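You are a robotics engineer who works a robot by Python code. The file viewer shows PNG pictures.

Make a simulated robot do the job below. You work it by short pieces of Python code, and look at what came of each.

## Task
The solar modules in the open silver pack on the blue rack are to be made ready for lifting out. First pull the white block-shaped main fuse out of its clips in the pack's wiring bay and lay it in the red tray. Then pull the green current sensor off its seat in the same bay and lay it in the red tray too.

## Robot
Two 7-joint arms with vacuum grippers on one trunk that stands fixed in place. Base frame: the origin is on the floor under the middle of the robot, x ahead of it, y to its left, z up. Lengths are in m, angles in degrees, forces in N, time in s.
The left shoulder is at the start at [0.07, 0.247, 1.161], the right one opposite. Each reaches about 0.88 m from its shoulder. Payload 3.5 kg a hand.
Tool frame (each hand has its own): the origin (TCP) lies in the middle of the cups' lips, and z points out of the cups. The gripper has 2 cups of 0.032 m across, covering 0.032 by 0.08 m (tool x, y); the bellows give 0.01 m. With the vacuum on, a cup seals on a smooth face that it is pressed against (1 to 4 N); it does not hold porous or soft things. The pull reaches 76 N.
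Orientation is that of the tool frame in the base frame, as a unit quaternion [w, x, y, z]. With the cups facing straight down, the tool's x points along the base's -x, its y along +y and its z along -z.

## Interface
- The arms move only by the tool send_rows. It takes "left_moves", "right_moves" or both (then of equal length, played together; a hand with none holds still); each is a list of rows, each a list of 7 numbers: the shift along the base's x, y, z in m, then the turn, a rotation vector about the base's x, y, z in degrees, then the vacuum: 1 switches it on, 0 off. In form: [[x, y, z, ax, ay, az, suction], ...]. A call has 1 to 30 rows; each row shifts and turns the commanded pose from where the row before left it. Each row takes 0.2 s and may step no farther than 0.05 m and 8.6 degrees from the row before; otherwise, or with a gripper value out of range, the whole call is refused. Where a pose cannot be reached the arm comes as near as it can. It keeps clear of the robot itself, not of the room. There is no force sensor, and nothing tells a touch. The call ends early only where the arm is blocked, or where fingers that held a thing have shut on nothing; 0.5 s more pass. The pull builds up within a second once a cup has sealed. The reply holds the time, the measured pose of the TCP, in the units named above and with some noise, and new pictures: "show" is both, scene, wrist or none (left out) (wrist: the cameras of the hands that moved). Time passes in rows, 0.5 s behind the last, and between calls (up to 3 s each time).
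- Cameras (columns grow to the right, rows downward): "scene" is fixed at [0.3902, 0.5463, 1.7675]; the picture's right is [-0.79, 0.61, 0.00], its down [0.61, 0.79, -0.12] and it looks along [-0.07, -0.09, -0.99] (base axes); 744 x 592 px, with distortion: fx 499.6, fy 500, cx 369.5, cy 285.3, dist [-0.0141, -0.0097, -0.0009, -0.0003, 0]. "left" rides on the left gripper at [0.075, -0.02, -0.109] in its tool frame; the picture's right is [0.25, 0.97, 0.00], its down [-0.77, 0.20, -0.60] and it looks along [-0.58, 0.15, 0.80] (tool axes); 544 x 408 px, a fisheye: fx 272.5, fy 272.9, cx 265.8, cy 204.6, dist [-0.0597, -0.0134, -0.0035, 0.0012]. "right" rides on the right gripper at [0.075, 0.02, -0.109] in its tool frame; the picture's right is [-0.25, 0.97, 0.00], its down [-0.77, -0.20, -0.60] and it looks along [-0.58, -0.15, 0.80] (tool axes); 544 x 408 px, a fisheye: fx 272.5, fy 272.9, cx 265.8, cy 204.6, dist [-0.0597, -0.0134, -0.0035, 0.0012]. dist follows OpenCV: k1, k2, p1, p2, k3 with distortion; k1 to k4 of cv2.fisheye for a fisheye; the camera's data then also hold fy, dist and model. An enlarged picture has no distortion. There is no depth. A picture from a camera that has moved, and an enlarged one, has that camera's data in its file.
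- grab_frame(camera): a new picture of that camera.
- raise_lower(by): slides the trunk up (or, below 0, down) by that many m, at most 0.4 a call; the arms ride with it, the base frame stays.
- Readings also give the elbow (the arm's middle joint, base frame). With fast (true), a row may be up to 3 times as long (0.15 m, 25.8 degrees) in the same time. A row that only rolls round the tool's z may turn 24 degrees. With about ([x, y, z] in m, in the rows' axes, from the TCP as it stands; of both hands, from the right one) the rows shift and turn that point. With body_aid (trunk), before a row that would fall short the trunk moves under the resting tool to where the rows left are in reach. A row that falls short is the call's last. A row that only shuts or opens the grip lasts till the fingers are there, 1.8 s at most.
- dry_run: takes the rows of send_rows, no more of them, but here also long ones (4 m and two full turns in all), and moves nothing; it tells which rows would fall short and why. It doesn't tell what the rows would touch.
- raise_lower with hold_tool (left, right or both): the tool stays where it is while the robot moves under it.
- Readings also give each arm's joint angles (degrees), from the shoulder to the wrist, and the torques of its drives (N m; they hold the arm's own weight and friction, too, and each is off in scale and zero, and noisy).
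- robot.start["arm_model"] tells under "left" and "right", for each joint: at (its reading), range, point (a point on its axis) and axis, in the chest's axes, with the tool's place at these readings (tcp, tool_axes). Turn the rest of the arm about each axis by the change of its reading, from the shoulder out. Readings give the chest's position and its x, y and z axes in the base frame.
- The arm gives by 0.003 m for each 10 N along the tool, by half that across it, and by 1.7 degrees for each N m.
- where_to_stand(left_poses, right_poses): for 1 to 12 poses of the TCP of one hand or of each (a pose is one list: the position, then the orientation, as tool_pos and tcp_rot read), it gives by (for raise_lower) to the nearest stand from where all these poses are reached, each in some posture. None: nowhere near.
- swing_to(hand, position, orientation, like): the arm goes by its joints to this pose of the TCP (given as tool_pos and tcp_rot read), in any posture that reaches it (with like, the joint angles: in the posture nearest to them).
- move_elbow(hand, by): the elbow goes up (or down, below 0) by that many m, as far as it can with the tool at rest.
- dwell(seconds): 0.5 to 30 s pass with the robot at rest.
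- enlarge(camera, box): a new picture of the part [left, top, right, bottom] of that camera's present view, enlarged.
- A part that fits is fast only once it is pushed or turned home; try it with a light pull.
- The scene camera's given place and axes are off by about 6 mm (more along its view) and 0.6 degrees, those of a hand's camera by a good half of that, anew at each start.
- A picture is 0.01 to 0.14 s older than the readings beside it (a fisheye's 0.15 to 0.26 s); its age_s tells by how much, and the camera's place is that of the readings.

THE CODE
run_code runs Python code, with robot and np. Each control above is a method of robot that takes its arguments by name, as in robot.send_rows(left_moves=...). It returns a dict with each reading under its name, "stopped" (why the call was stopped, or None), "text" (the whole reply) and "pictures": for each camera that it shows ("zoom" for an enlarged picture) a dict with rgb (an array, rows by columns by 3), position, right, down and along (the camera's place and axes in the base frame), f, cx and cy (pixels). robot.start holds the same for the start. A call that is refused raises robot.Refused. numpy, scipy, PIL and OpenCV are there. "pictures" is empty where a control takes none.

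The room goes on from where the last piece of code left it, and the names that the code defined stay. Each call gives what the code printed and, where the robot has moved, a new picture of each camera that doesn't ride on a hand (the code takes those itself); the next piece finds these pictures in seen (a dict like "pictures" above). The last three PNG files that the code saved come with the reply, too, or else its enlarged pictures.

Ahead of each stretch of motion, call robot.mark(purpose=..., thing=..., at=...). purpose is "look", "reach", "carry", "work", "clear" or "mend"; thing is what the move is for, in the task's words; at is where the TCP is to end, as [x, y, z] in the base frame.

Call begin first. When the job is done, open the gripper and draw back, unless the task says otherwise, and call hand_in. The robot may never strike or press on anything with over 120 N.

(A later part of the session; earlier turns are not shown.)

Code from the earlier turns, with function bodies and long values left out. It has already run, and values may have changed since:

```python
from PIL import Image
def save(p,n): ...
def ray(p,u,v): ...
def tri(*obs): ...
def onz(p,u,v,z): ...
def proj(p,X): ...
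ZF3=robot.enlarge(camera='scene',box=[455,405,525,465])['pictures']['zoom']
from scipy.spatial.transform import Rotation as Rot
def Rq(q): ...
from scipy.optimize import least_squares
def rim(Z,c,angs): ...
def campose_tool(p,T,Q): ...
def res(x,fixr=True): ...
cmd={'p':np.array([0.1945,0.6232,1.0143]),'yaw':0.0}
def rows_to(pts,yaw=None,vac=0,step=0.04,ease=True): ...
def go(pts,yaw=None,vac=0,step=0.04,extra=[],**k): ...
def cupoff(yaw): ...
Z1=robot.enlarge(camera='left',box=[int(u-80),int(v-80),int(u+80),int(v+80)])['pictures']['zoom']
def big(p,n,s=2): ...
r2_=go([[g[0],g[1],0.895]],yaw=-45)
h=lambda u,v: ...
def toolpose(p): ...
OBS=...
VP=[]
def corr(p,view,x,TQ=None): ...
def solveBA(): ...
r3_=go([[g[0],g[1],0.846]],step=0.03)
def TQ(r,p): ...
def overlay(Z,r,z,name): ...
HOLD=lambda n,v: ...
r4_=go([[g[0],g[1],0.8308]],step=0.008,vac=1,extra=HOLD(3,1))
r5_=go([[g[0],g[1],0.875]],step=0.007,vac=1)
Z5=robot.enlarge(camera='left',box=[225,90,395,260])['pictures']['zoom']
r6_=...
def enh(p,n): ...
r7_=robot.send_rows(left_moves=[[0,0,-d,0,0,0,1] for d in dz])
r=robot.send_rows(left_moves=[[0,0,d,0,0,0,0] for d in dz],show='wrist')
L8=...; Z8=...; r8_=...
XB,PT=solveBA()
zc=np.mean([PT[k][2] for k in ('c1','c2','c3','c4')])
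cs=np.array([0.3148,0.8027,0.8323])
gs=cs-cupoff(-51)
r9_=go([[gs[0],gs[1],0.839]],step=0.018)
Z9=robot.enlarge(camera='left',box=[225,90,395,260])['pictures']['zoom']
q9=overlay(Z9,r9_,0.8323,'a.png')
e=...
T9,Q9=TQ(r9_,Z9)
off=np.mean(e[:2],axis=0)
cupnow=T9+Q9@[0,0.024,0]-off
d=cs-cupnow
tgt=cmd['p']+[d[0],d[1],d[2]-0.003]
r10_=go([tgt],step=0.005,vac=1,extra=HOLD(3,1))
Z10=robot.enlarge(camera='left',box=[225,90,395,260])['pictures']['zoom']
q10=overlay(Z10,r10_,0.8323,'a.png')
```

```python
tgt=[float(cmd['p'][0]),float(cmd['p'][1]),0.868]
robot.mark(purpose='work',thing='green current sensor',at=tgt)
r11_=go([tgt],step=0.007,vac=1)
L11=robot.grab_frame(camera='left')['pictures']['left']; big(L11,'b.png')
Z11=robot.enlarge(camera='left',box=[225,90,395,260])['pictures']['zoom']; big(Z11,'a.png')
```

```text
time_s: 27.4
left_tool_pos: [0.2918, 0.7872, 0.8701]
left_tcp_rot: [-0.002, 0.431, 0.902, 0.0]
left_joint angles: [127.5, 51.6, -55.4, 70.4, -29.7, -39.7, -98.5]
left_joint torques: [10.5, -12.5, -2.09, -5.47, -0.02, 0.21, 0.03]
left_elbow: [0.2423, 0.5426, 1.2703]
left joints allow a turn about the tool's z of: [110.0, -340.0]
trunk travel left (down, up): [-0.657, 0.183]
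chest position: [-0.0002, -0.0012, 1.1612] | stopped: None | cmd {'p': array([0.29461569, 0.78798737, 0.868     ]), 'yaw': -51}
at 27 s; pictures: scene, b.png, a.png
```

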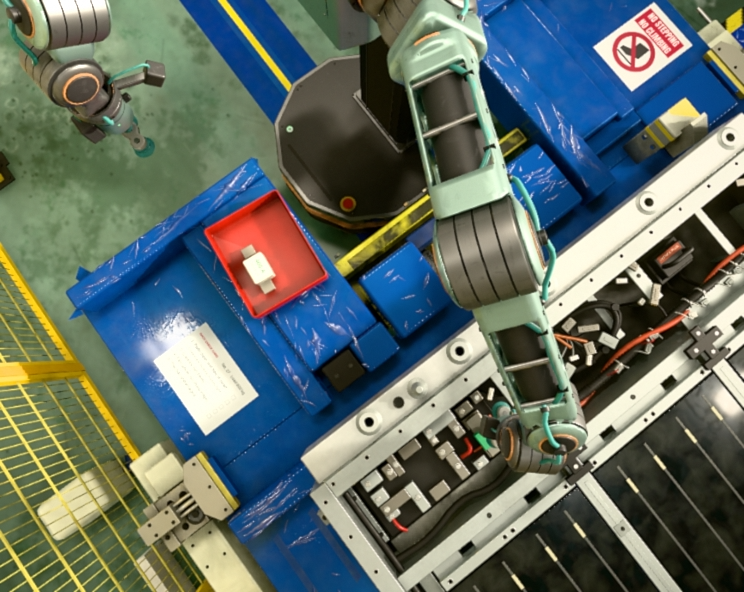

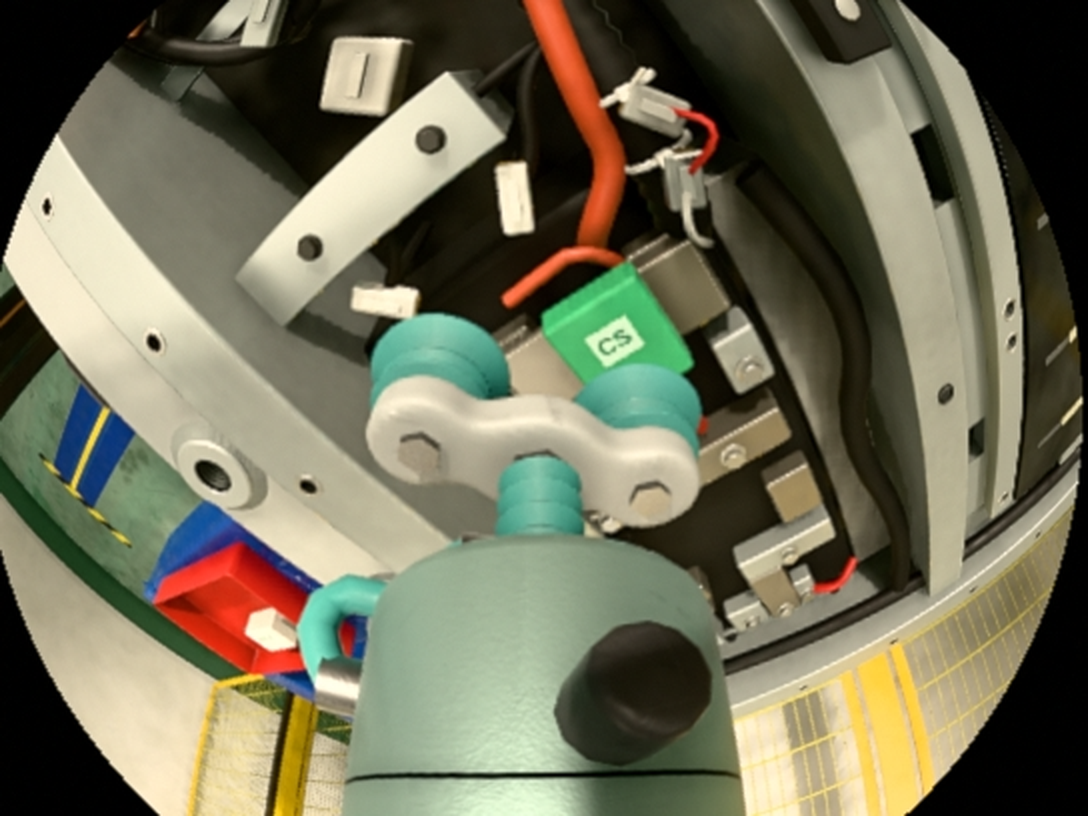

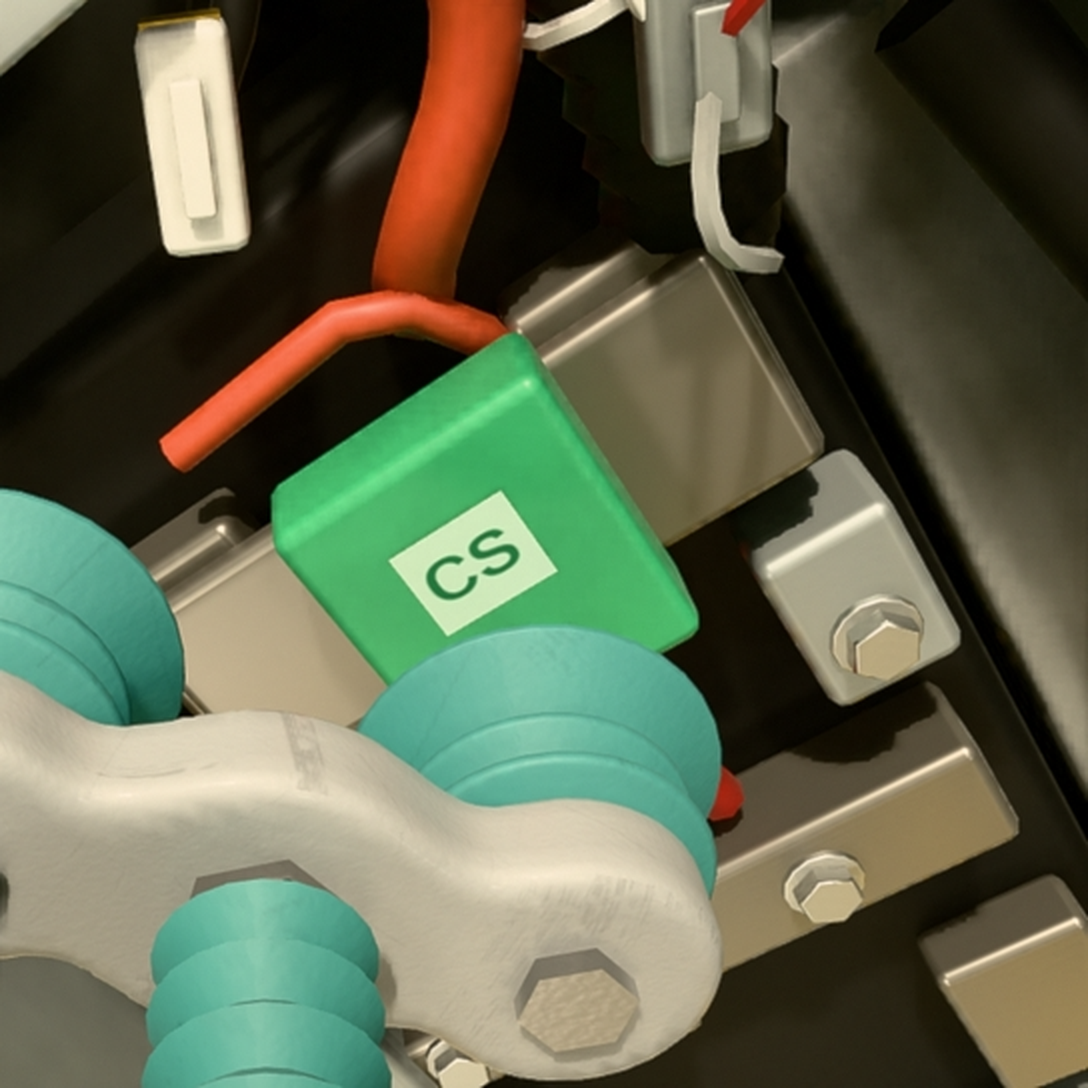

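```python
AM=robot.start['arm_model']['left']
def fk(q):
    R=np.eye(3);t=np.zeros(3);P=[];A=[]
    for i in range(7):
        p=R@np.array(AM['point'][i])+t;a=R@np.array(AM['axis'][i]);P.append(p);A.append(a)
        Ri=Rot.from_rotvec(a/np.linalg.norm(a)*np.radians(q[i]-AM['at'][i])).as_matrix()
        R=Ri@R;t=Ri@(t-p)+p
    return np.array(P),np.array(A),R@np.array(AM['tcp'])+t,R@np.array(AM['tool_axes']).T
def Jz(rr):
    P,A,T,Q=fk(rr['left_joint angles']); c=T+Q@[0,0.024,0]
    return np.array([np.cross(A[i],c-P[i]) for i in range(7)])
tau=lambda rr:np.array(rr['left_joint torques'])
for n,a,b in [('fuse pressed',r4_,tau(r3_)),('fuse held',r5_,(tau(r3_)+tau(r2_))/2),('over tray',r6_,tau(r)),('on tray',r7_,tau(r)),('sensor pressed',r10_,tau(r9_)),('after',r11_,tau(r8_))]:
    J=Jz(a); d=tau(a)-b
    print(n,d.round(2),'Jz',J[:,2].round(3),'Fz',round(float(J[:4,2]@d[:4]/(J[:4,2]@J[:4,2])),1),'F',np.linalg.lstsq(J*np.array([1,1,1,1,8,8,8])[:,None],d*np.array([1,1,1,1,8,8,8]),rcond=None)[0].round(1))
q11=corr(Z11,0,XB,TQ(r11_,Z11))
for k,uv in dict(c1=(389,561),c2=(500,490),c3=(557,570),c4=(448,637),bC=(887,651),bA=(830,901)).items(): print(k,(onz(q11,*h(*uv),PT[k][2])-PT[k]).round(4))
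Image.fromarray(np.vstack([np.hstack([Z9['rgb'][220:],Z10['rgb'][220:]]),np.hstack([Z11['rgb'][220:],Z5['rgb'][220:]])])).save('a.png')
```

```text
fuse pressed [-14.17   4.35   3.95   8.18   0.17   0.51   0.07] Jz [ 0.369 -0.146 -0.064 -0.268  0.006  0.027 -0.   ] Fz -35.6 F [  7.1   6.  -44.3]
fuse held [-1.175e+01  5.460e+00  2.000e+00  8.720e+00 -5.000e-02 -2.400e-01
 -1.000e-02] Jz [ 0.368 -0.21  -0.067 -0.272  0.005  0.023 -0.   ] Fz -30.9 F [  2.2   1.7 -33.3]
over tray [-12.     0.21   2.32   2.06   0.11  -0.22   0.  ] Jz [ 0.404 -0.009 -0.091 -0.07   0.016  0.016  0.   ] Fz -29.5 F [  1.6   2.1 -31.5]
on tray [-14.53   0.82   1.31   1.34   0.48  -0.04   0.04] Jz [ 0.404 -0.006 -0.089 -0.047  0.02   0.019 -0.   ] Fz -34.9 F [  4.1   4.4 -40.4]
sensor pressed [-10.74  12.1    5.21   9.72  -0.09  -0.29  -0.02] Jz [ 0.242 -0.294 -0.08  -0.241 -0.003  0.028  0.   ] Fz -42.5 F [  4.7   3.6 -49.4]
after [-1.04  1.51  0.51 -0.36 -0.02 -0.06  0.02] Jz [ 0.241 -0.339 -0.085 -0.247 -0.002  0.024  0.   ] Fz -3.0 F [ 0.2  0.1 -3.3]
c1 [-0.0003  0.      0.    ]
c2 [-0.0005  0.      0.    ]
c3 [-0.0008  0.0001  0.    ]
c4 [-0.0006  0.0001 -0.    ]
bC [-0.0003  0.0002 -0.    ]
bA [-0.0004 -0.0003 -0.    ]
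at 27 s; pictures: a.png
```

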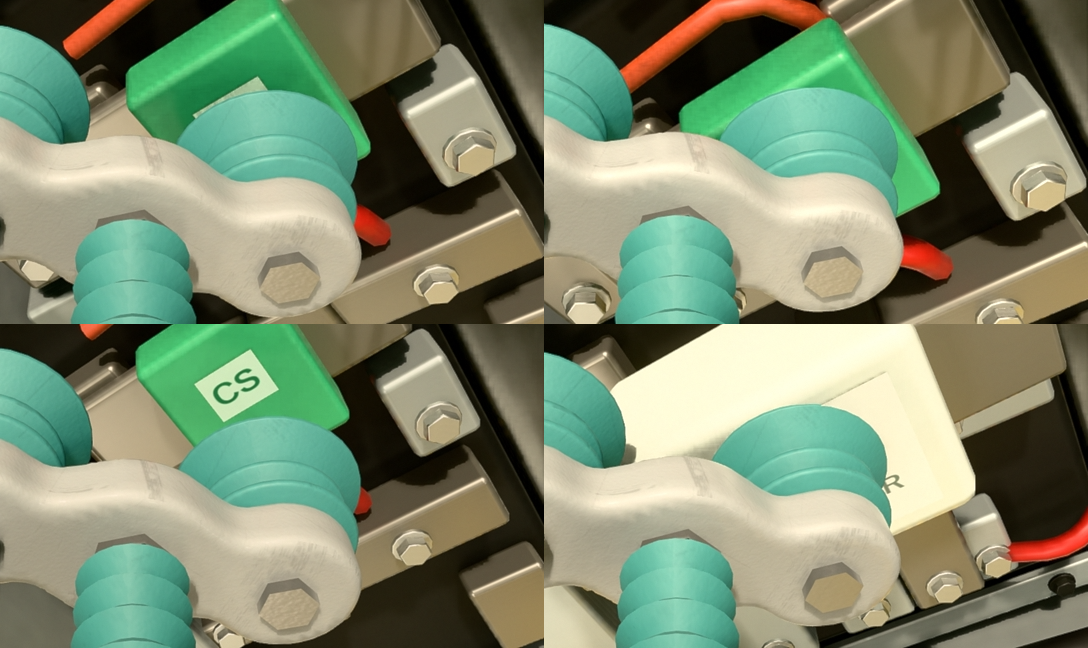

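```python
z=0.8318
rimpts=np.array([onz(q10,*h(*uv),z) for uv in [(353,717),(400,664),(470,627),(545,615),(620,630),(680,672),(709,740),(700,795)]])
s=least_squares(lambda x:np.hypot(rimpts[:,0]-x[0],rimpts[:,1]-x[1])-x[2],[0.31,0.8,0.016]); print('cup',s.x)
for uv in [(793,822),(710,873),(700,662),(603,545),(420,632)]: print(onz(q10,*h(*uv),z-0.001))
for n,rr in [('r3',r3_),('r4',r4_),('r5',r5_),('r6',r6_),('r7',r7_),('r8',r8_),('r9',r9_),('r10',r10_),('r11',r11_)]:
    P,A,T,Q=fk(rr['left_joint angles']); print(n,Rq(rr['left_tcp_rot'])[:,2].round(4),Q[:,2].round(4),(T+rr['chest position']-np.array(rr['left_tool_pos'])).round(4),rr['chest axes'][2])
```

```text
cup [0.31153243 0.80216112 0.01665263]
[0.3325 0.8193 0.8308]
[0.3336 0.8104 0.8308]
[0.3109 0.8203 0.8308]
[0.2958 0.8191 0.8308]
[0.294  0.8029 0.8308]
r3 [ 1.8e-03 -8.0e-04 -1.0e+00] [ 0.0017 -0.0019 -1.    ] [-0.0003 -0.0007 -0.0005] [0.0001, 0.0002, 1.0]
r4 [ 0.0187  0.0139 -0.9997] [ 0.018   0.0135 -0.9997] [-0.0002 -0.001  -0.0011] [-0.0007, -0.001, 1.0]
r5 [ 0.0034  0.0029 -1.    ] [ 3.2e-03  7.0e-04 -1.0e+00] [-0.001  -0.0007 -0.0014] [0.0001, 0.0001, 1.0]
r6 [-4.5e-03 -1.0e-04 -1.0e+00] [-4.1e-03 -9.0e-04 -1.0e+00] [ 0.0001  0.     -0.0004] [0.0001, 0.0002, 1.0]
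r7 [ 0.015   0.0084 -0.9999] [ 0.0128  0.0096 -0.9999] [-0.0012 -0.0005  0.0003] [-0.0005, -0.0005, 1.0]
r8 [-1.8e-03  9.0e-04 -1.0e+00] [-2.8e-03 -2.0e-04 -1.0e+00] [-0.0011 -0.0005  0.0001] [0.0001, 0.0001, 1.0]
r9 [-1.8e-03  9.0e-04 -1.0e+00] [-1.2e-03  4.0e-04 -1.0e+00] [ 0.0001 -0.0004  0.0014] [0.0001, 0.0005, 1.0]
r10 [ 0.0167  0.0164 -0.9997] [ 0.0162  0.0164 -0.9997] [ 0.0009 -0.0004 -0.0014] [-0.0005, -0.001, 1.0]
r11 [-0.0036  0.0017 -1.    ] [-5.0e-04  1.4e-03 -1.0e+00] [ 0.0006 -0.0009 -0.0005] [0.0, -0.0001, 1.0]
at 27 s; pictures: none, as the robot has not moved
```

```python
T11,Q11=TQ(r11_,Z11); cmd['p']=T11+[0.0005,0,0]
gs=cs+[0.0005,0.0003,0]-cupoff(-90)
print(robot.dry_run(left_moves=rows_to([[gs[0],gs[1],0.8375]],-90,0,0.018))['text'])
robot.mark(purpose='mend',thing='green current sensor',at=list(map(float,gs)))
r12_=go([[gs[0],gs[1],0.8375]],yaw=-90,step=0.018,vac=0)
Z12=robot.enlarge(camera='left',box=[225,90,395,260])['pictures']['zoom']; q12=overlay(Z12,r12_,0.8323,'a.png')
L12=robot.grab_frame(camera='left')['pictures']['left']; big(L12,'b.png')
```

```text
every row is in reach
time_s: 29.2
left_tool_pos: [0.2934, 0.8027, 0.8396]
left_tcp_rot: [0.0, 0.707, 0.707, -0.001]
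left_joint angles: [114.1, 54.7, -53.6, 59.8, -42.8, -37.8, -126.6]
left_joint torques: [10.81, -9.44, -3.18, -4.4, -0.08, 0.26, 0.0]
left_elbow: [0.2478, 0.5535, 1.2218]
left joints allow a turn about the tool's z of: [80.0, -360.0]
trunk travel left (down, up): [-0.657, 0.183]
chest position: [-0.0001, 0.0012, 1.1614] | stopped: None | cmd {'p': array([0.2913, 0.803 , 0.8375]), 'yaw': -90}
cup [0.3175 0.8029 0.8389]
at 29 s; pictures: scene, a.png, b.png
```

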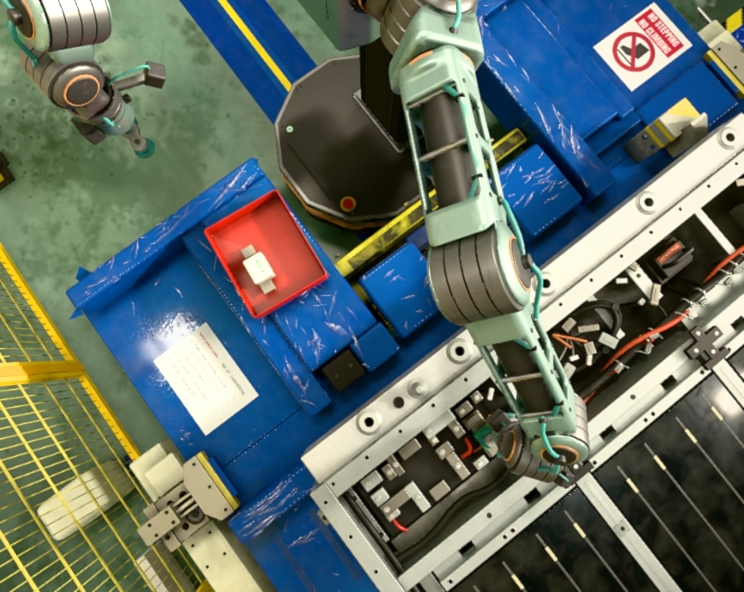

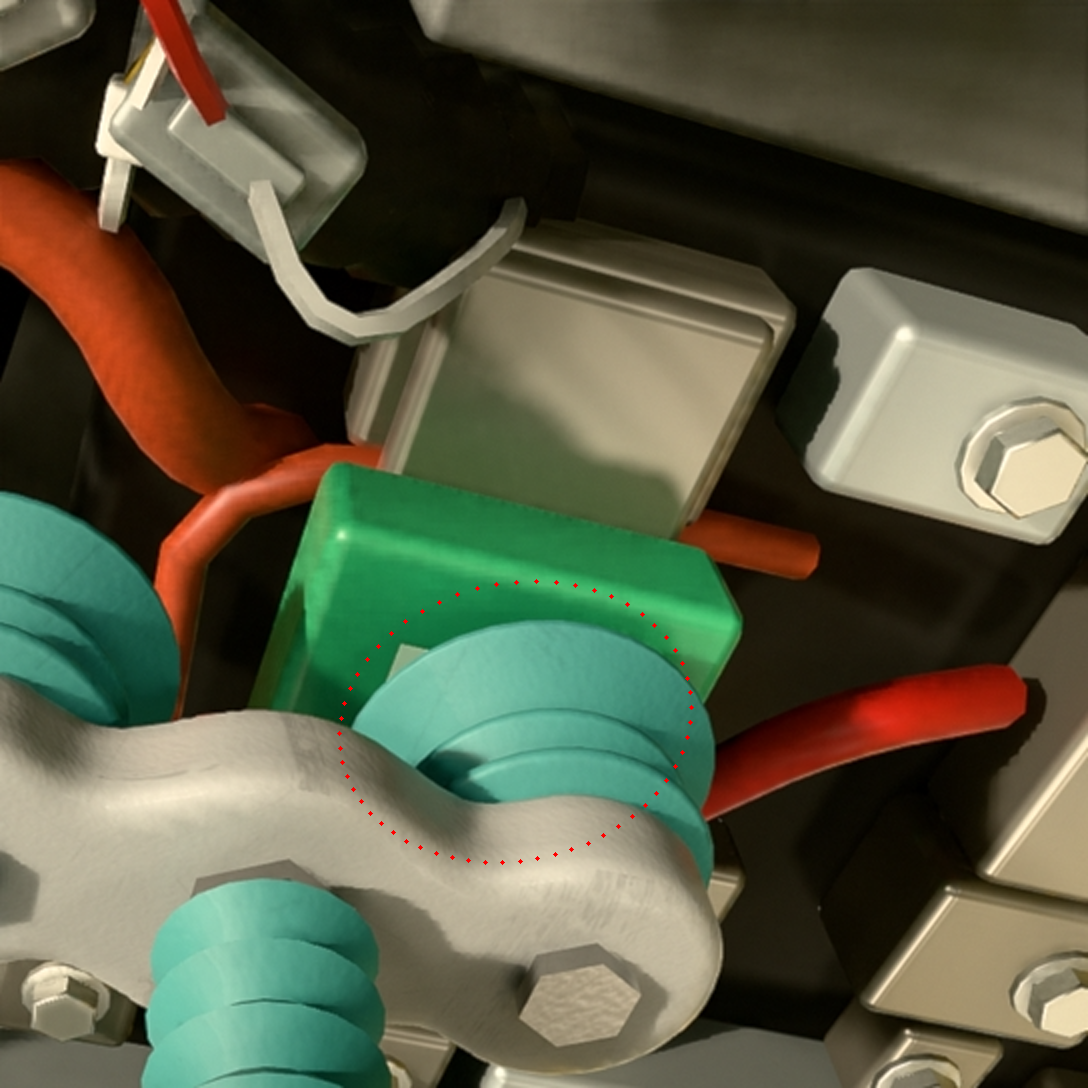

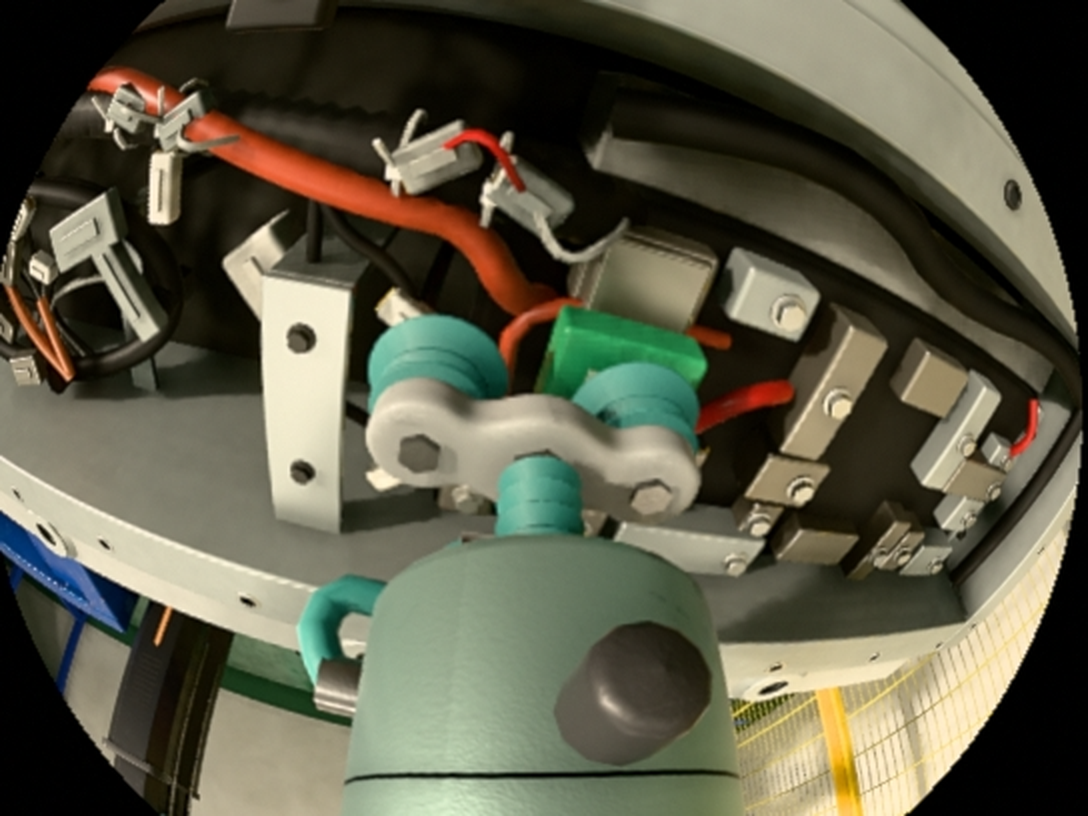

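```python
T12,Q12=TQ(r12_,Z12)
ob=[(Z12,(402,645),'c2'),(Z12,(1038,474),'bC'),(Z12,(65,1019),'bG'),(L12,(298,339),'k1'),(L12,(840,406),'bA'),(L12,(802,493),'bB'),(L12,(1012,193),'hi')]
def loc(ob,T,Q):
    f=lambda d:np.concatenate([proj(corr(p,0,XB,(T+d[:3],Rot.from_rotvec(d[3:]).as_matrix()@Q)),PT[k])-h(*uv) for p,uv,k in ob]+[d[3:]/np.radians(0.15)])
    s=least_squares(f,np.zeros(6),x_scale=0.001,loss='soft_l1'); print(s.x.round(4),s.fun.round(1)); return T+s.x[:3],Rot.from_rotvec(s.x[3:]).as_matrix()@Q
T12c,Q12c=loc(ob,T12,Q12); qq=corr(Z12,0,XB,(T12c,Q12c))
print('cup',T12c+Q12c@[0,0.024,0])
for uv in [(341,537),(742,630),(710,695),(295,650),(560,590)]: print(onz(qq,*h(*uv),0.8315))
print(onz(qq,*h(402,645),0.8323),PT['c2'])
```

```text
[ 0.0005  0.     -0.0002 -0.002  -0.0011  0.0067] [-7.000e-01 -2.200e+00 -1.500e+00 -5.000e-01  1.509e+02  3.800e+01
  1.200e+00  8.000e-01  1.000e+00  7.000e-01  1.300e+00  1.000e-01
  1.000e+00  9.000e-01 -8.000e-01 -4.000e-01  2.600e+00]
cup [0.31793571 0.8031333  0.83875998]
[0.2968 0.8181 0.8315]
[0.3336 0.8183 0.8315]
[0.3339 0.8112 0.8315]
[0.2962 0.8062 0.8315]
[0.3166 0.818  0.8315]
[0.305  0.8096 0.8323] [0.30483386 0.80975669 0.83189958]
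at 29 s; pictures: none, as the robot has not moved
```

```python
tgt=cmd['p']+[-0.0013,-0.0004,-0.0085]
r13_=go([tgt],step=0.004,vac=1,extra=HOLD(4,1))
Z13=robot.enlarge(camera='left',box=[225,90,395,260])['pictures']['zoom']; q13=overlay(Z13,r13_,0.8323,'a.png')
def Fz(a,b=None):
    b=r12_ if b is None else b
    J=Jz(a); d=tau(a)-tau(b); return round(float(J[:4,2]@d[:4]/(J[:4,2]@J[:4,2])),1)
print(Fz(r13_),Rq(r13_['left_tcp_rot'])[:,2])
```

```text
time_s: 30.6
left_tool_pos: [0.2915, 0.8031, 0.8317]
left_tcp_rot: [0.009, 0.707, 0.707, 0.009]
left_joint angles: [113.7, 55.7, -53.0, 60.1, -43.1, -36.0, -127.3]
left_joint torques: [0.65, 0.51, 1.1, 4.42, 0.36, -0.48, 0.02]
left_elbow: [0.2426, 0.5553, 1.2191]
left joints allow a turn about the tool's z of: [80.0, -360.0]
trunk travel left (down, up): [-0.657, 0.183]
chest position: [-0.0002, 0.0003, 1.161] | stopped: None | cmd {'p': array([0.29  , 0.8026, 0.829 ]), 'yaw': -90}
cup [0.3161 0.8031 0.8326]
-42.5 [ 0.02545556  0.         -0.99967595]
at 31 s; pictures: scene, a.png
```

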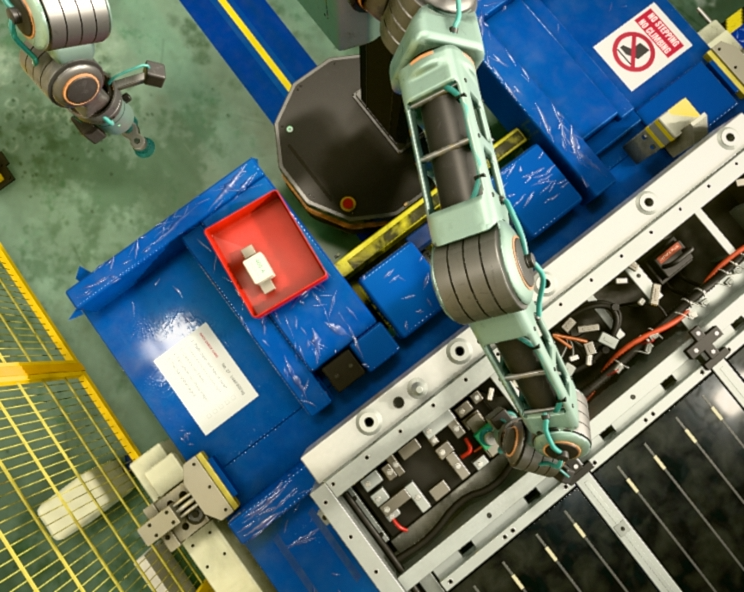

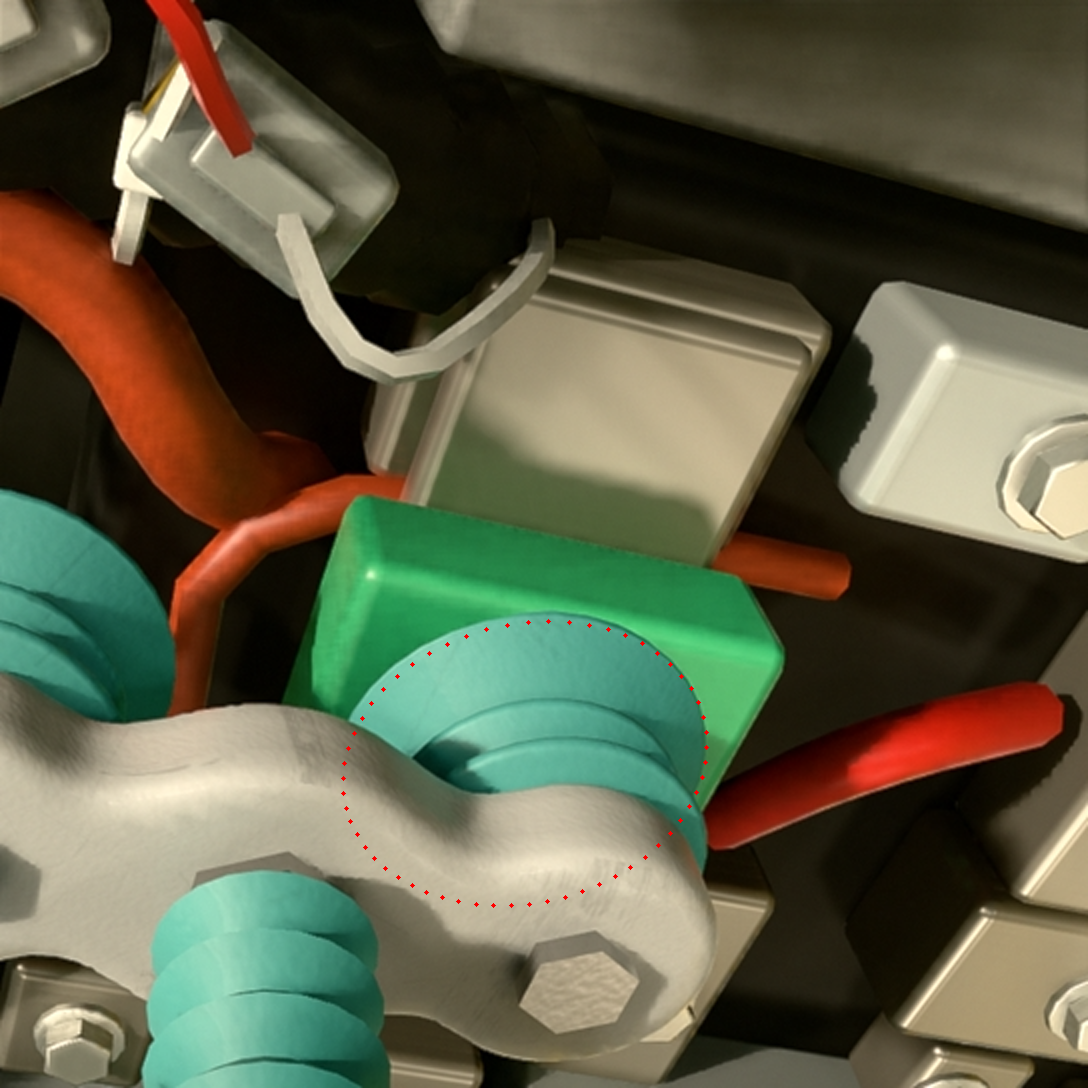

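```python
robot.mark(purpose='work',thing='green current sensor',at=[float(cmd['p'][0]),float(cmd['p'][1]),0.86])
LOG=[]
def pull(rows,about=None):
    k={} if about is None else {'about':about}
    rr=robot.send_rows(left_moves=rows,**k); cmd['p']=cmd['p']+np.sum([x[:3] for x in rows],axis=0)
    Z=robot.enlarge(camera='left',box=[225,90,395,260])['pictures']['zoom']; T,Q=TQ(rr,Z); LOG.append((rr,Z))
    print('cmd',cmd['p'].round(4),'tcp',T.round(4),'tilt',np.degrees(Q[:2,2]).round(2),'F',Fz(rr),rr['left_joint torques'],rr['stopped']); return rr,Z
rr,Z=pull([[0,0,0.0012,0,0,0,1]]*5); big(Z,'a.png')
```

```text
cmd [0.29   0.8026 0.835 ] tcp [0.2915 0.8024 0.8326] tilt [ 1.37 -0.18] F -34.7 [2.86, -1.44, -0.56, 3.63, 0.34, -0.83, 0.06] None
at 32 s; pictures: scene, a.png
```

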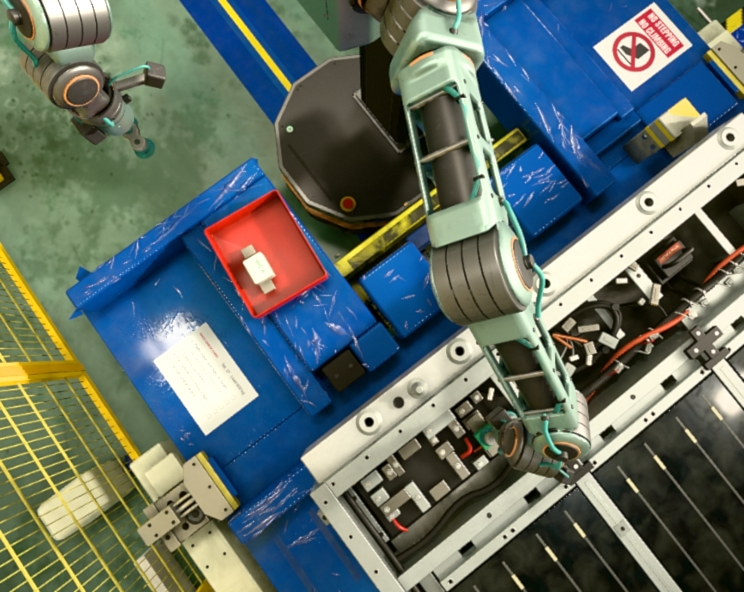

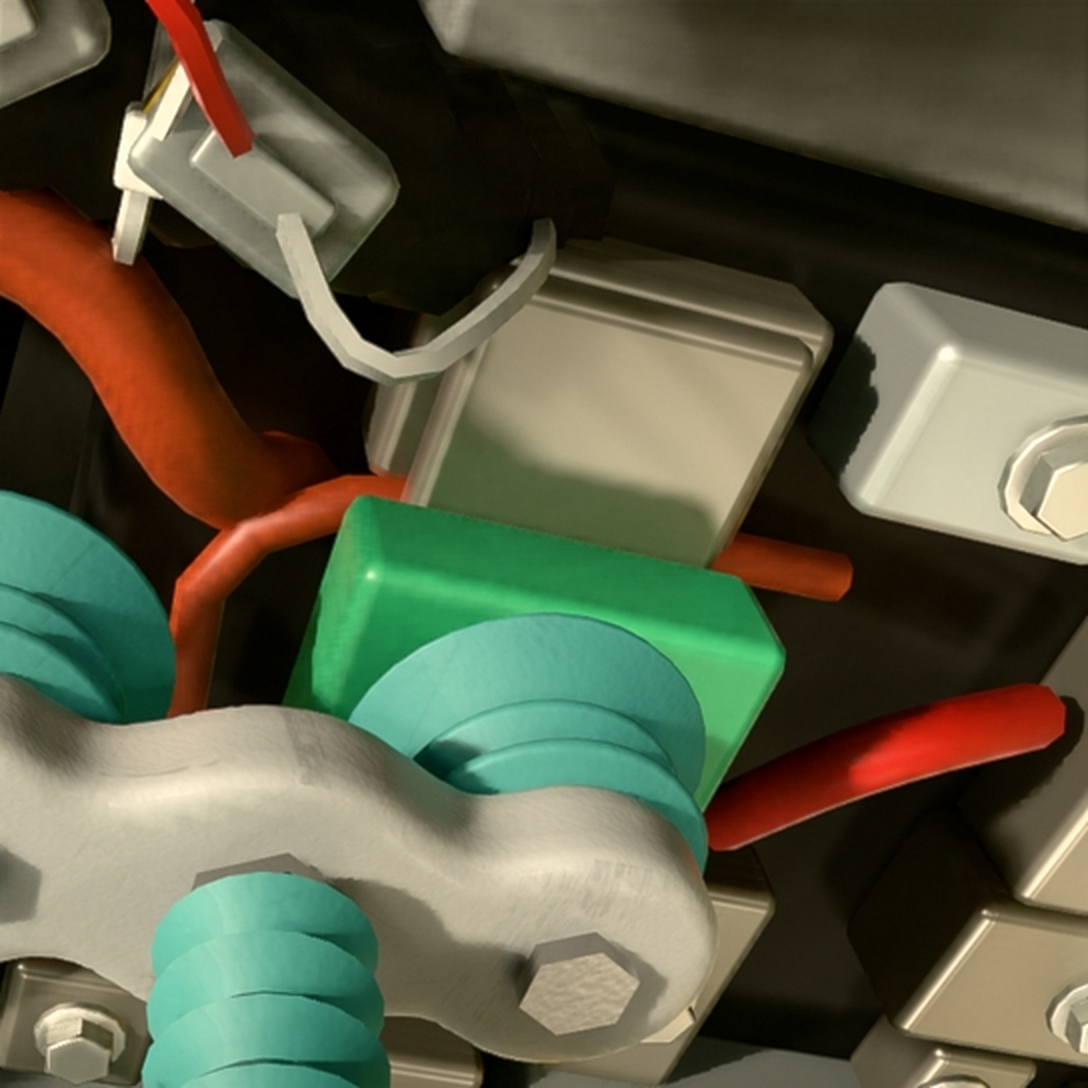

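```python
rr,Z=pull([[0,0,0.001,0,0,0,1]]*6); big(Z,'a.png')
```

```text
cmd [0.29   0.8026 0.841 ] tcp [0.2915 0.8028 0.8338] tilt [ 0.88 -0.36] F -16.7 [6.71, -4.78, -3.02, -1.15, 0.79, -0.1, 0.08] None
at 33 s; pictures: scene, a.png
```

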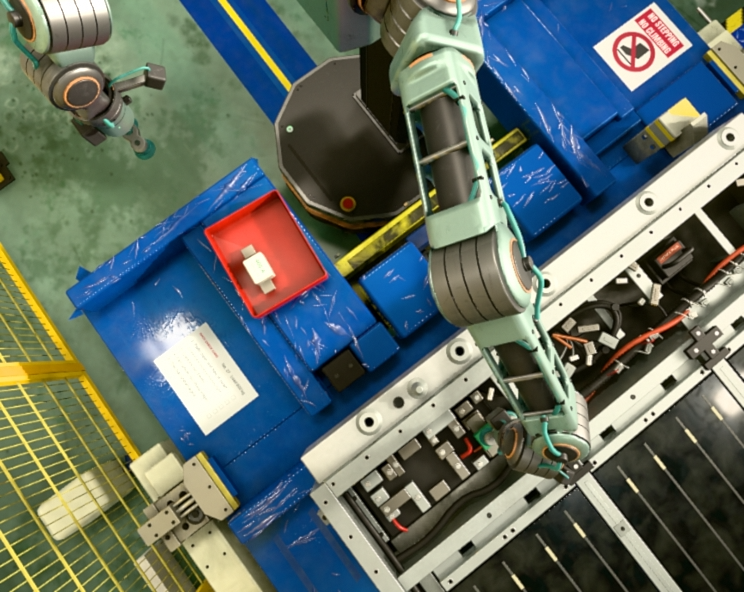

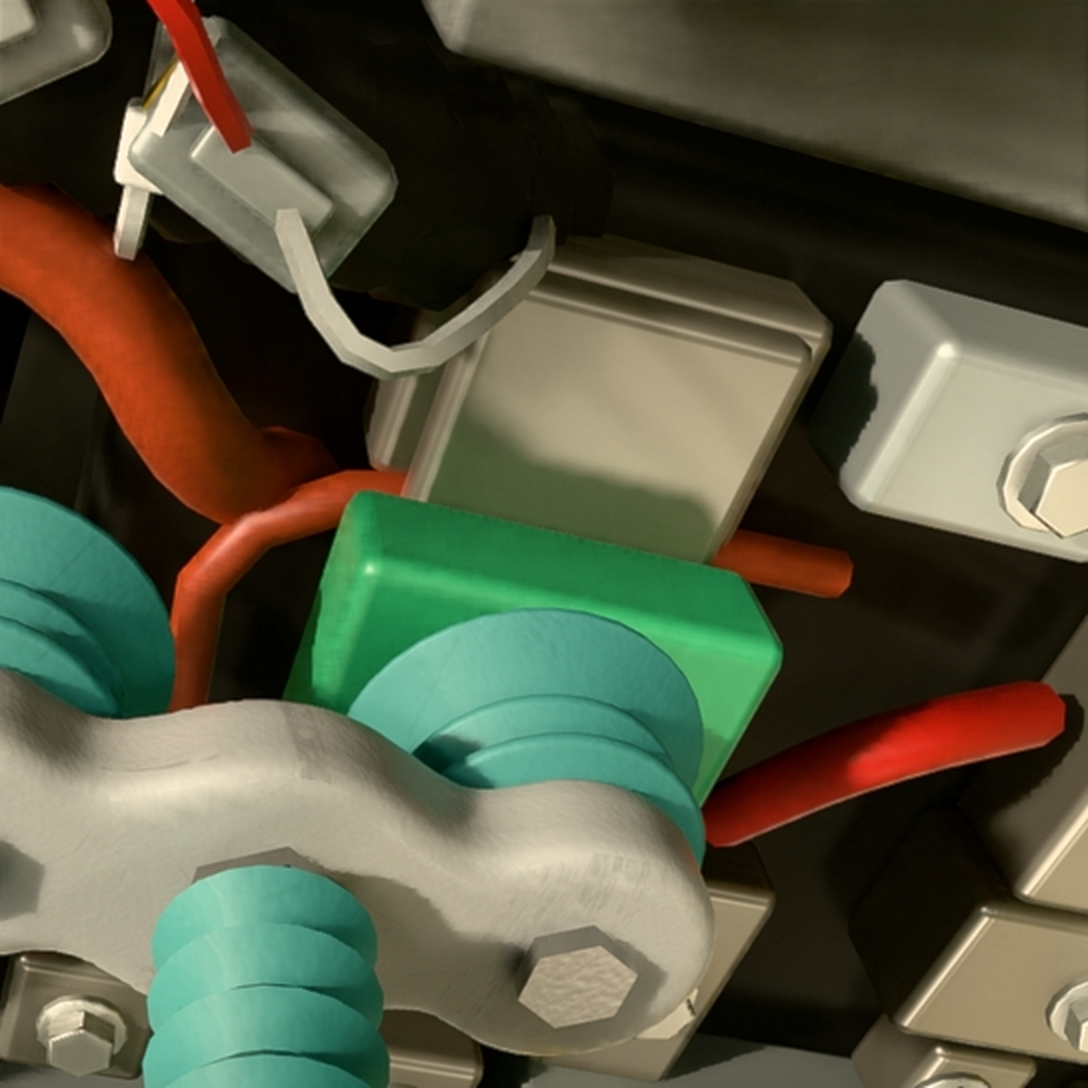

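```python
rr,Z=pull([[0,0,0.0005,0,0,0,1]]*4); big(Z,'a.png')
```

```text
cmd [0.29   0.8026 0.843 ] tcp [0.2919 0.8034 0.8338] tilt [ 0.8  -0.52] F -14.9 [6.94, -4.83, -3.44, -2.02, 0.89, -0.15, 0.12] None
at 34 s; pictures: scene, a.png
```

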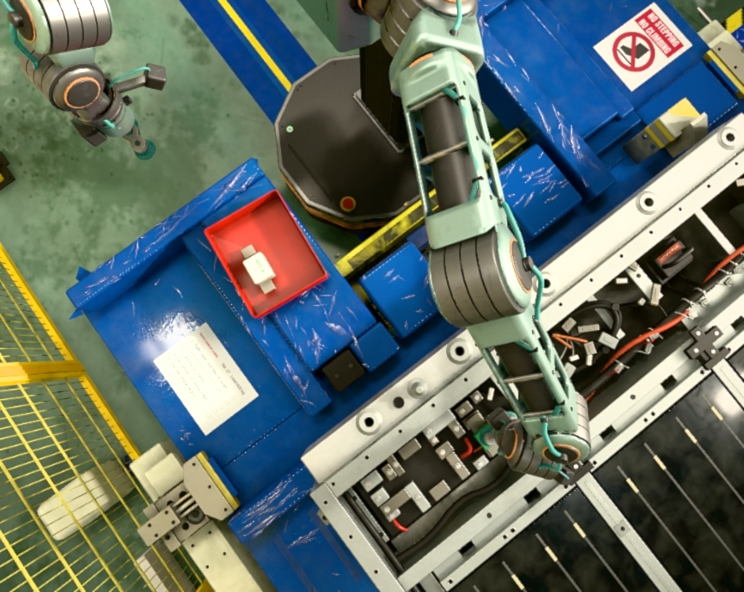

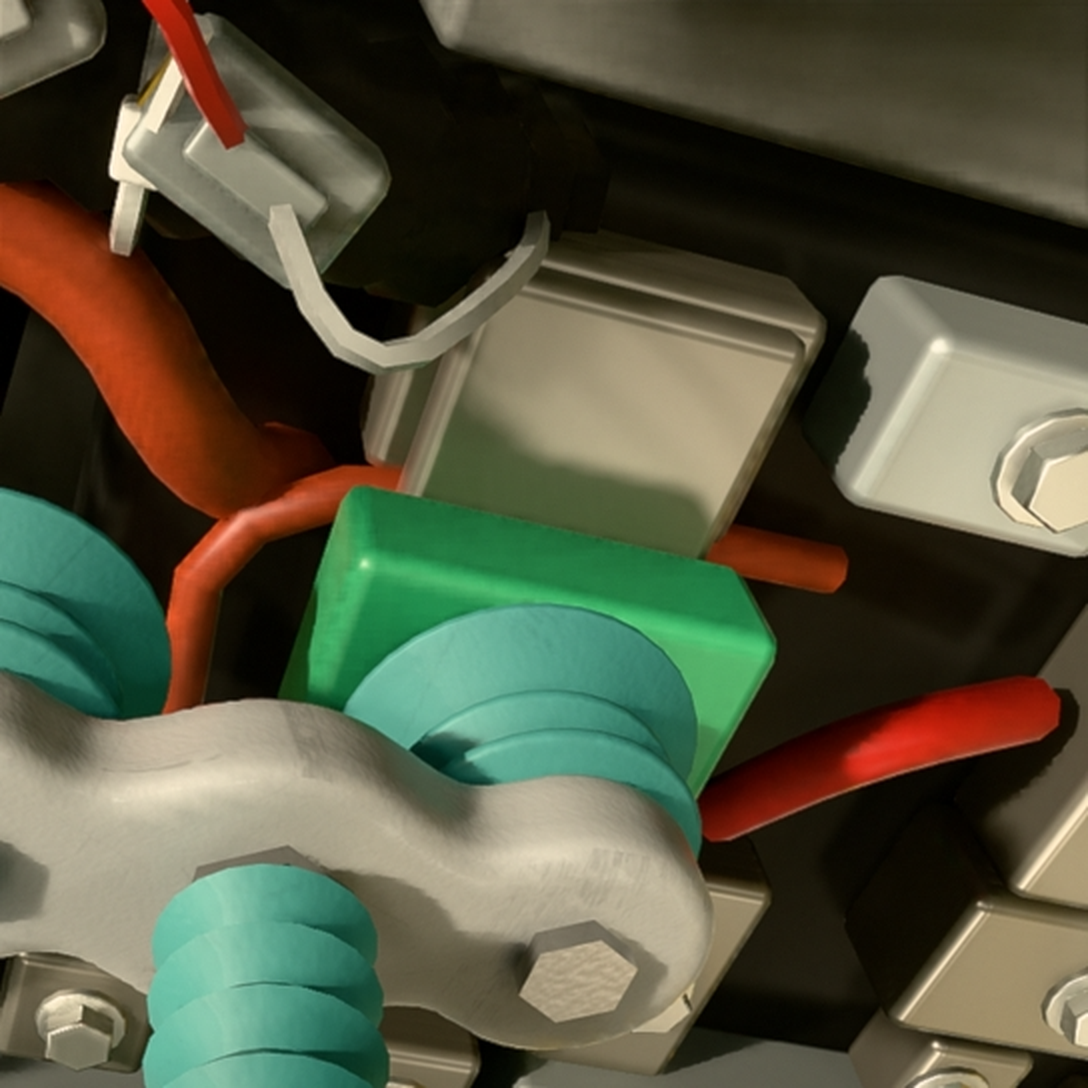

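```python
PIV=[0,0,0.024]; lean=0
rr,Z=pull([[0,0,0,0,-1.0,0,1]]*5,about=PIV); lean+=5; big(Z,'a.png')
```

```text
cmd [0.29   0.8026 0.843 ] tcp [0.2925 0.8031 0.8328] tilt [ 5.67 -0.13] F -15.7 [6.19, -5.31, -3.17, -1.55, 1.12, 0.04, 0.14] None
at 35 s; pictures: scene, a.png
```

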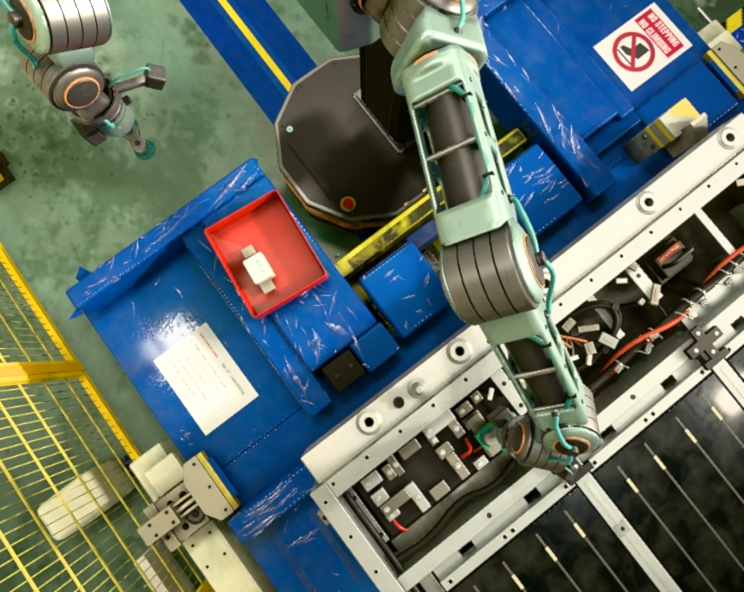

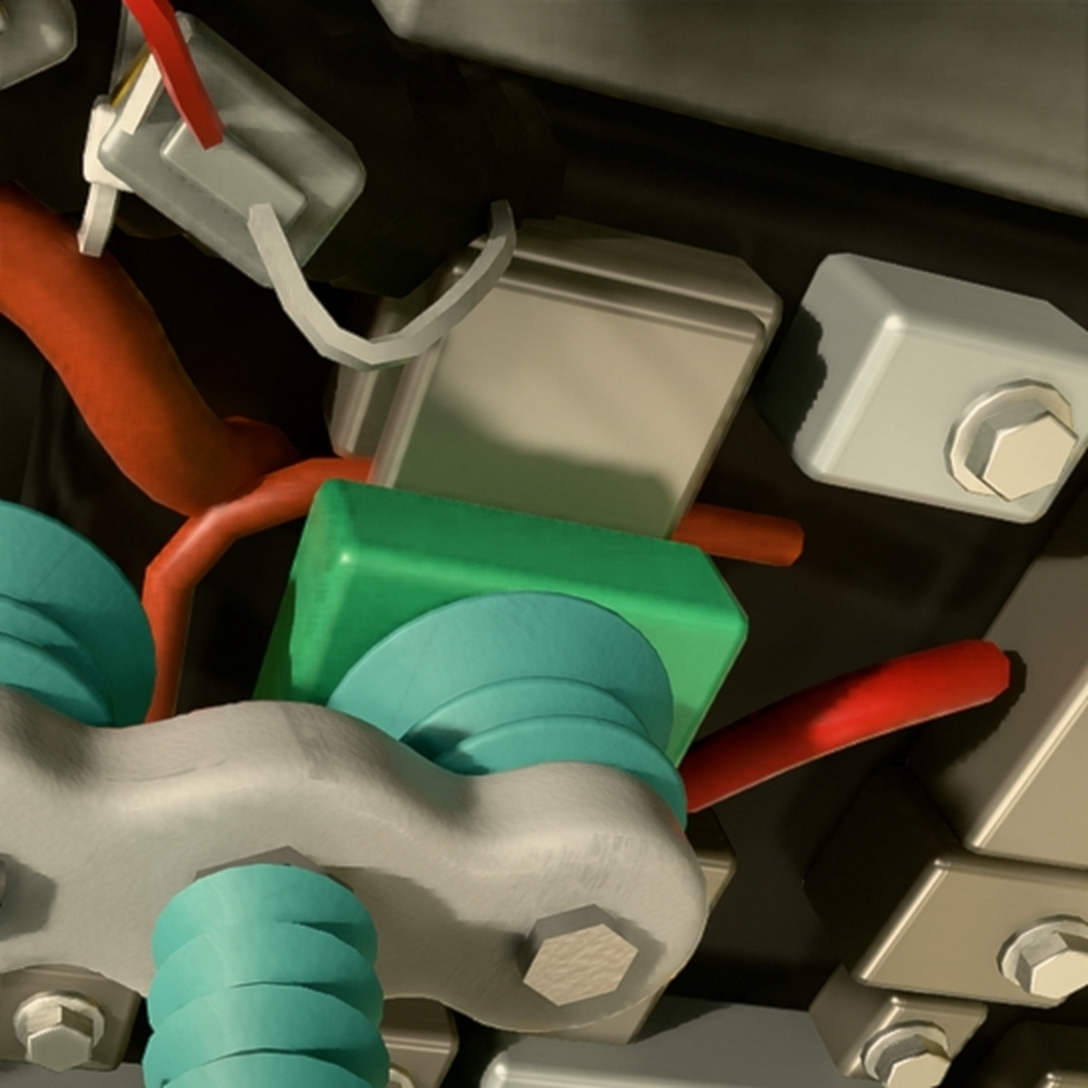

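```python
def wrench(a,b):
    P,A,T,Q=fk(a['left_joint angles']); c=T+Q@[0,0.024,0]
    J=np.hstack([np.cross(A,c-P),A]); d=-(tau(a)-b)
    w=1/np.array([0.5,0.5,0.4,0.4,0.05,0.05,0.03])
    M=np.vstack([J*w[:,None],np.diag([0.02,0.02,0.01,2,2,5])]); x=np.linalg.lstsq(M,np.r_[d*w,np.zeros(6)],rcond=None)[0]
    return x.round(2),(J@x-d).round(2)
print('fuse held',*wrench(r5_,(tau(r2_)+tau(r3_))/2)); print('fuse held',*wrench(r6_,tau(r)))
for a in [r13_]+[l[0] for l in LOG]: print(*wrench(a,tau(r12_)),a['left_joint angles'],a['chest position'])
P,A,T,Q=fk(rr['left_joint angles']); print(A.round(2)); print(np.cross(A,T-P).round(3))
```

```text
fuse held [-1.410e+00  2.500e-01  3.324e+01 -5.400e-01  7.000e-02 -2.000e-02] [-0.   -0.57 -0.48  0.46 -0.    0.01  0.  ]
fuse held [ 8.000e-02 -6.900e-01  3.066e+01 -3.900e-01  3.400e-01  1.000e-02] [ 0.08 -0.01  0.26  0.14  0.01  0.   -0.  ]
[-8.400e-01 -1.110e+00  4.364e+01  3.400e-01  2.600e-01  2.000e-02] [-0.    0.39  0.1  -0.29 -0.   -0.    0.  ] [113.7, 55.7, -53.0, 60.1, -43.1, -36.0, -127.3] [-0.0002, 0.0003, 1.161]
[ 1.710e+00  1.800e+00  3.202e+01 -2.000e-02  8.000e-02 -1.000e-01] [0.36 0.   0.07 0.21 0.01 0.   0.  ] [113.9, 55.4, -53.4, 60.5, -43.2, -36.0, -127.3] [0.0009, 0.0009, 1.1621]
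[ 2.03 -1.98 14.79  0.02  0.06 -0.03] [ 0.12  0.04  0.03  0.04  0.   -0.    0.  ] [114.3, 54.9, -54.0, 60.9, -43.4, -36.2, -127.1] [0.0008, 0.0029, 1.1617]
[ 2.15 -3.27 12.47  0.29 -0.02 -0.03] [-0.1   0.22  0.08 -0.27 -0.   -0.    0.  ] [114.4, 54.8, -54.2, 60.9, -43.4, -36.3, -127.1] [0.001, 0.0032, 1.1618]
[ 0.13 -2.9  16.1  -0.1  -0.12 -0.08] [-0.49 -0.31 -0.2   0.03 -0.01  0.    0.  ] [117.7, 56.4, -54.5, 63.1, -43.1, -32.8, -130.1] [0.0009, 0.0026, 1.1619]
[[ 0.   -1.   -0.  ]
 [-0.46 -0.    0.89]
 [-0.49 -0.83 -0.26]
 [-0.81  0.32  0.5 ]
 [ 0.59  0.54  0.6 ]
 [ 0.64 -0.77  0.06]
 [-0.1  -0.    0.99]]
[[ 0.325 -0.     0.222]
 [-0.491  0.045 -0.258]
 [ 0.414 -0.217 -0.087]
 [-0.247 -0.287 -0.215]
 [-0.152  0.182 -0.015]
 [ 0.145  0.122  0.015]
 [-0.    -0.    -0.   ]]
at 35 s; pictures: none, as the robot has not moved
```

```python
rr,Z=pull([[0,-0.0001,0,0,-1.0,0,1]]*5,about=PIV); lean+=5; big(Z,'a.png'); print(*wrench(rr,tau(r12_)))
```

```text
cmd [0.29   0.8021 0.843 ] tcp [0.2944 0.8029 0.8343] tilt [10.4  -0.35] F -12.0 [6.07, -7.5, -1.6, -2.15, 0.92, 0.23, 0.07] None
[-5.46 -2.69 18.9  -0.25 -0.62 -0.05] [-1.19 -0.73 -0.3  -0.03 -0.01  0.01  0.  ]
at 36 s; pictures: scene, a.png
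```

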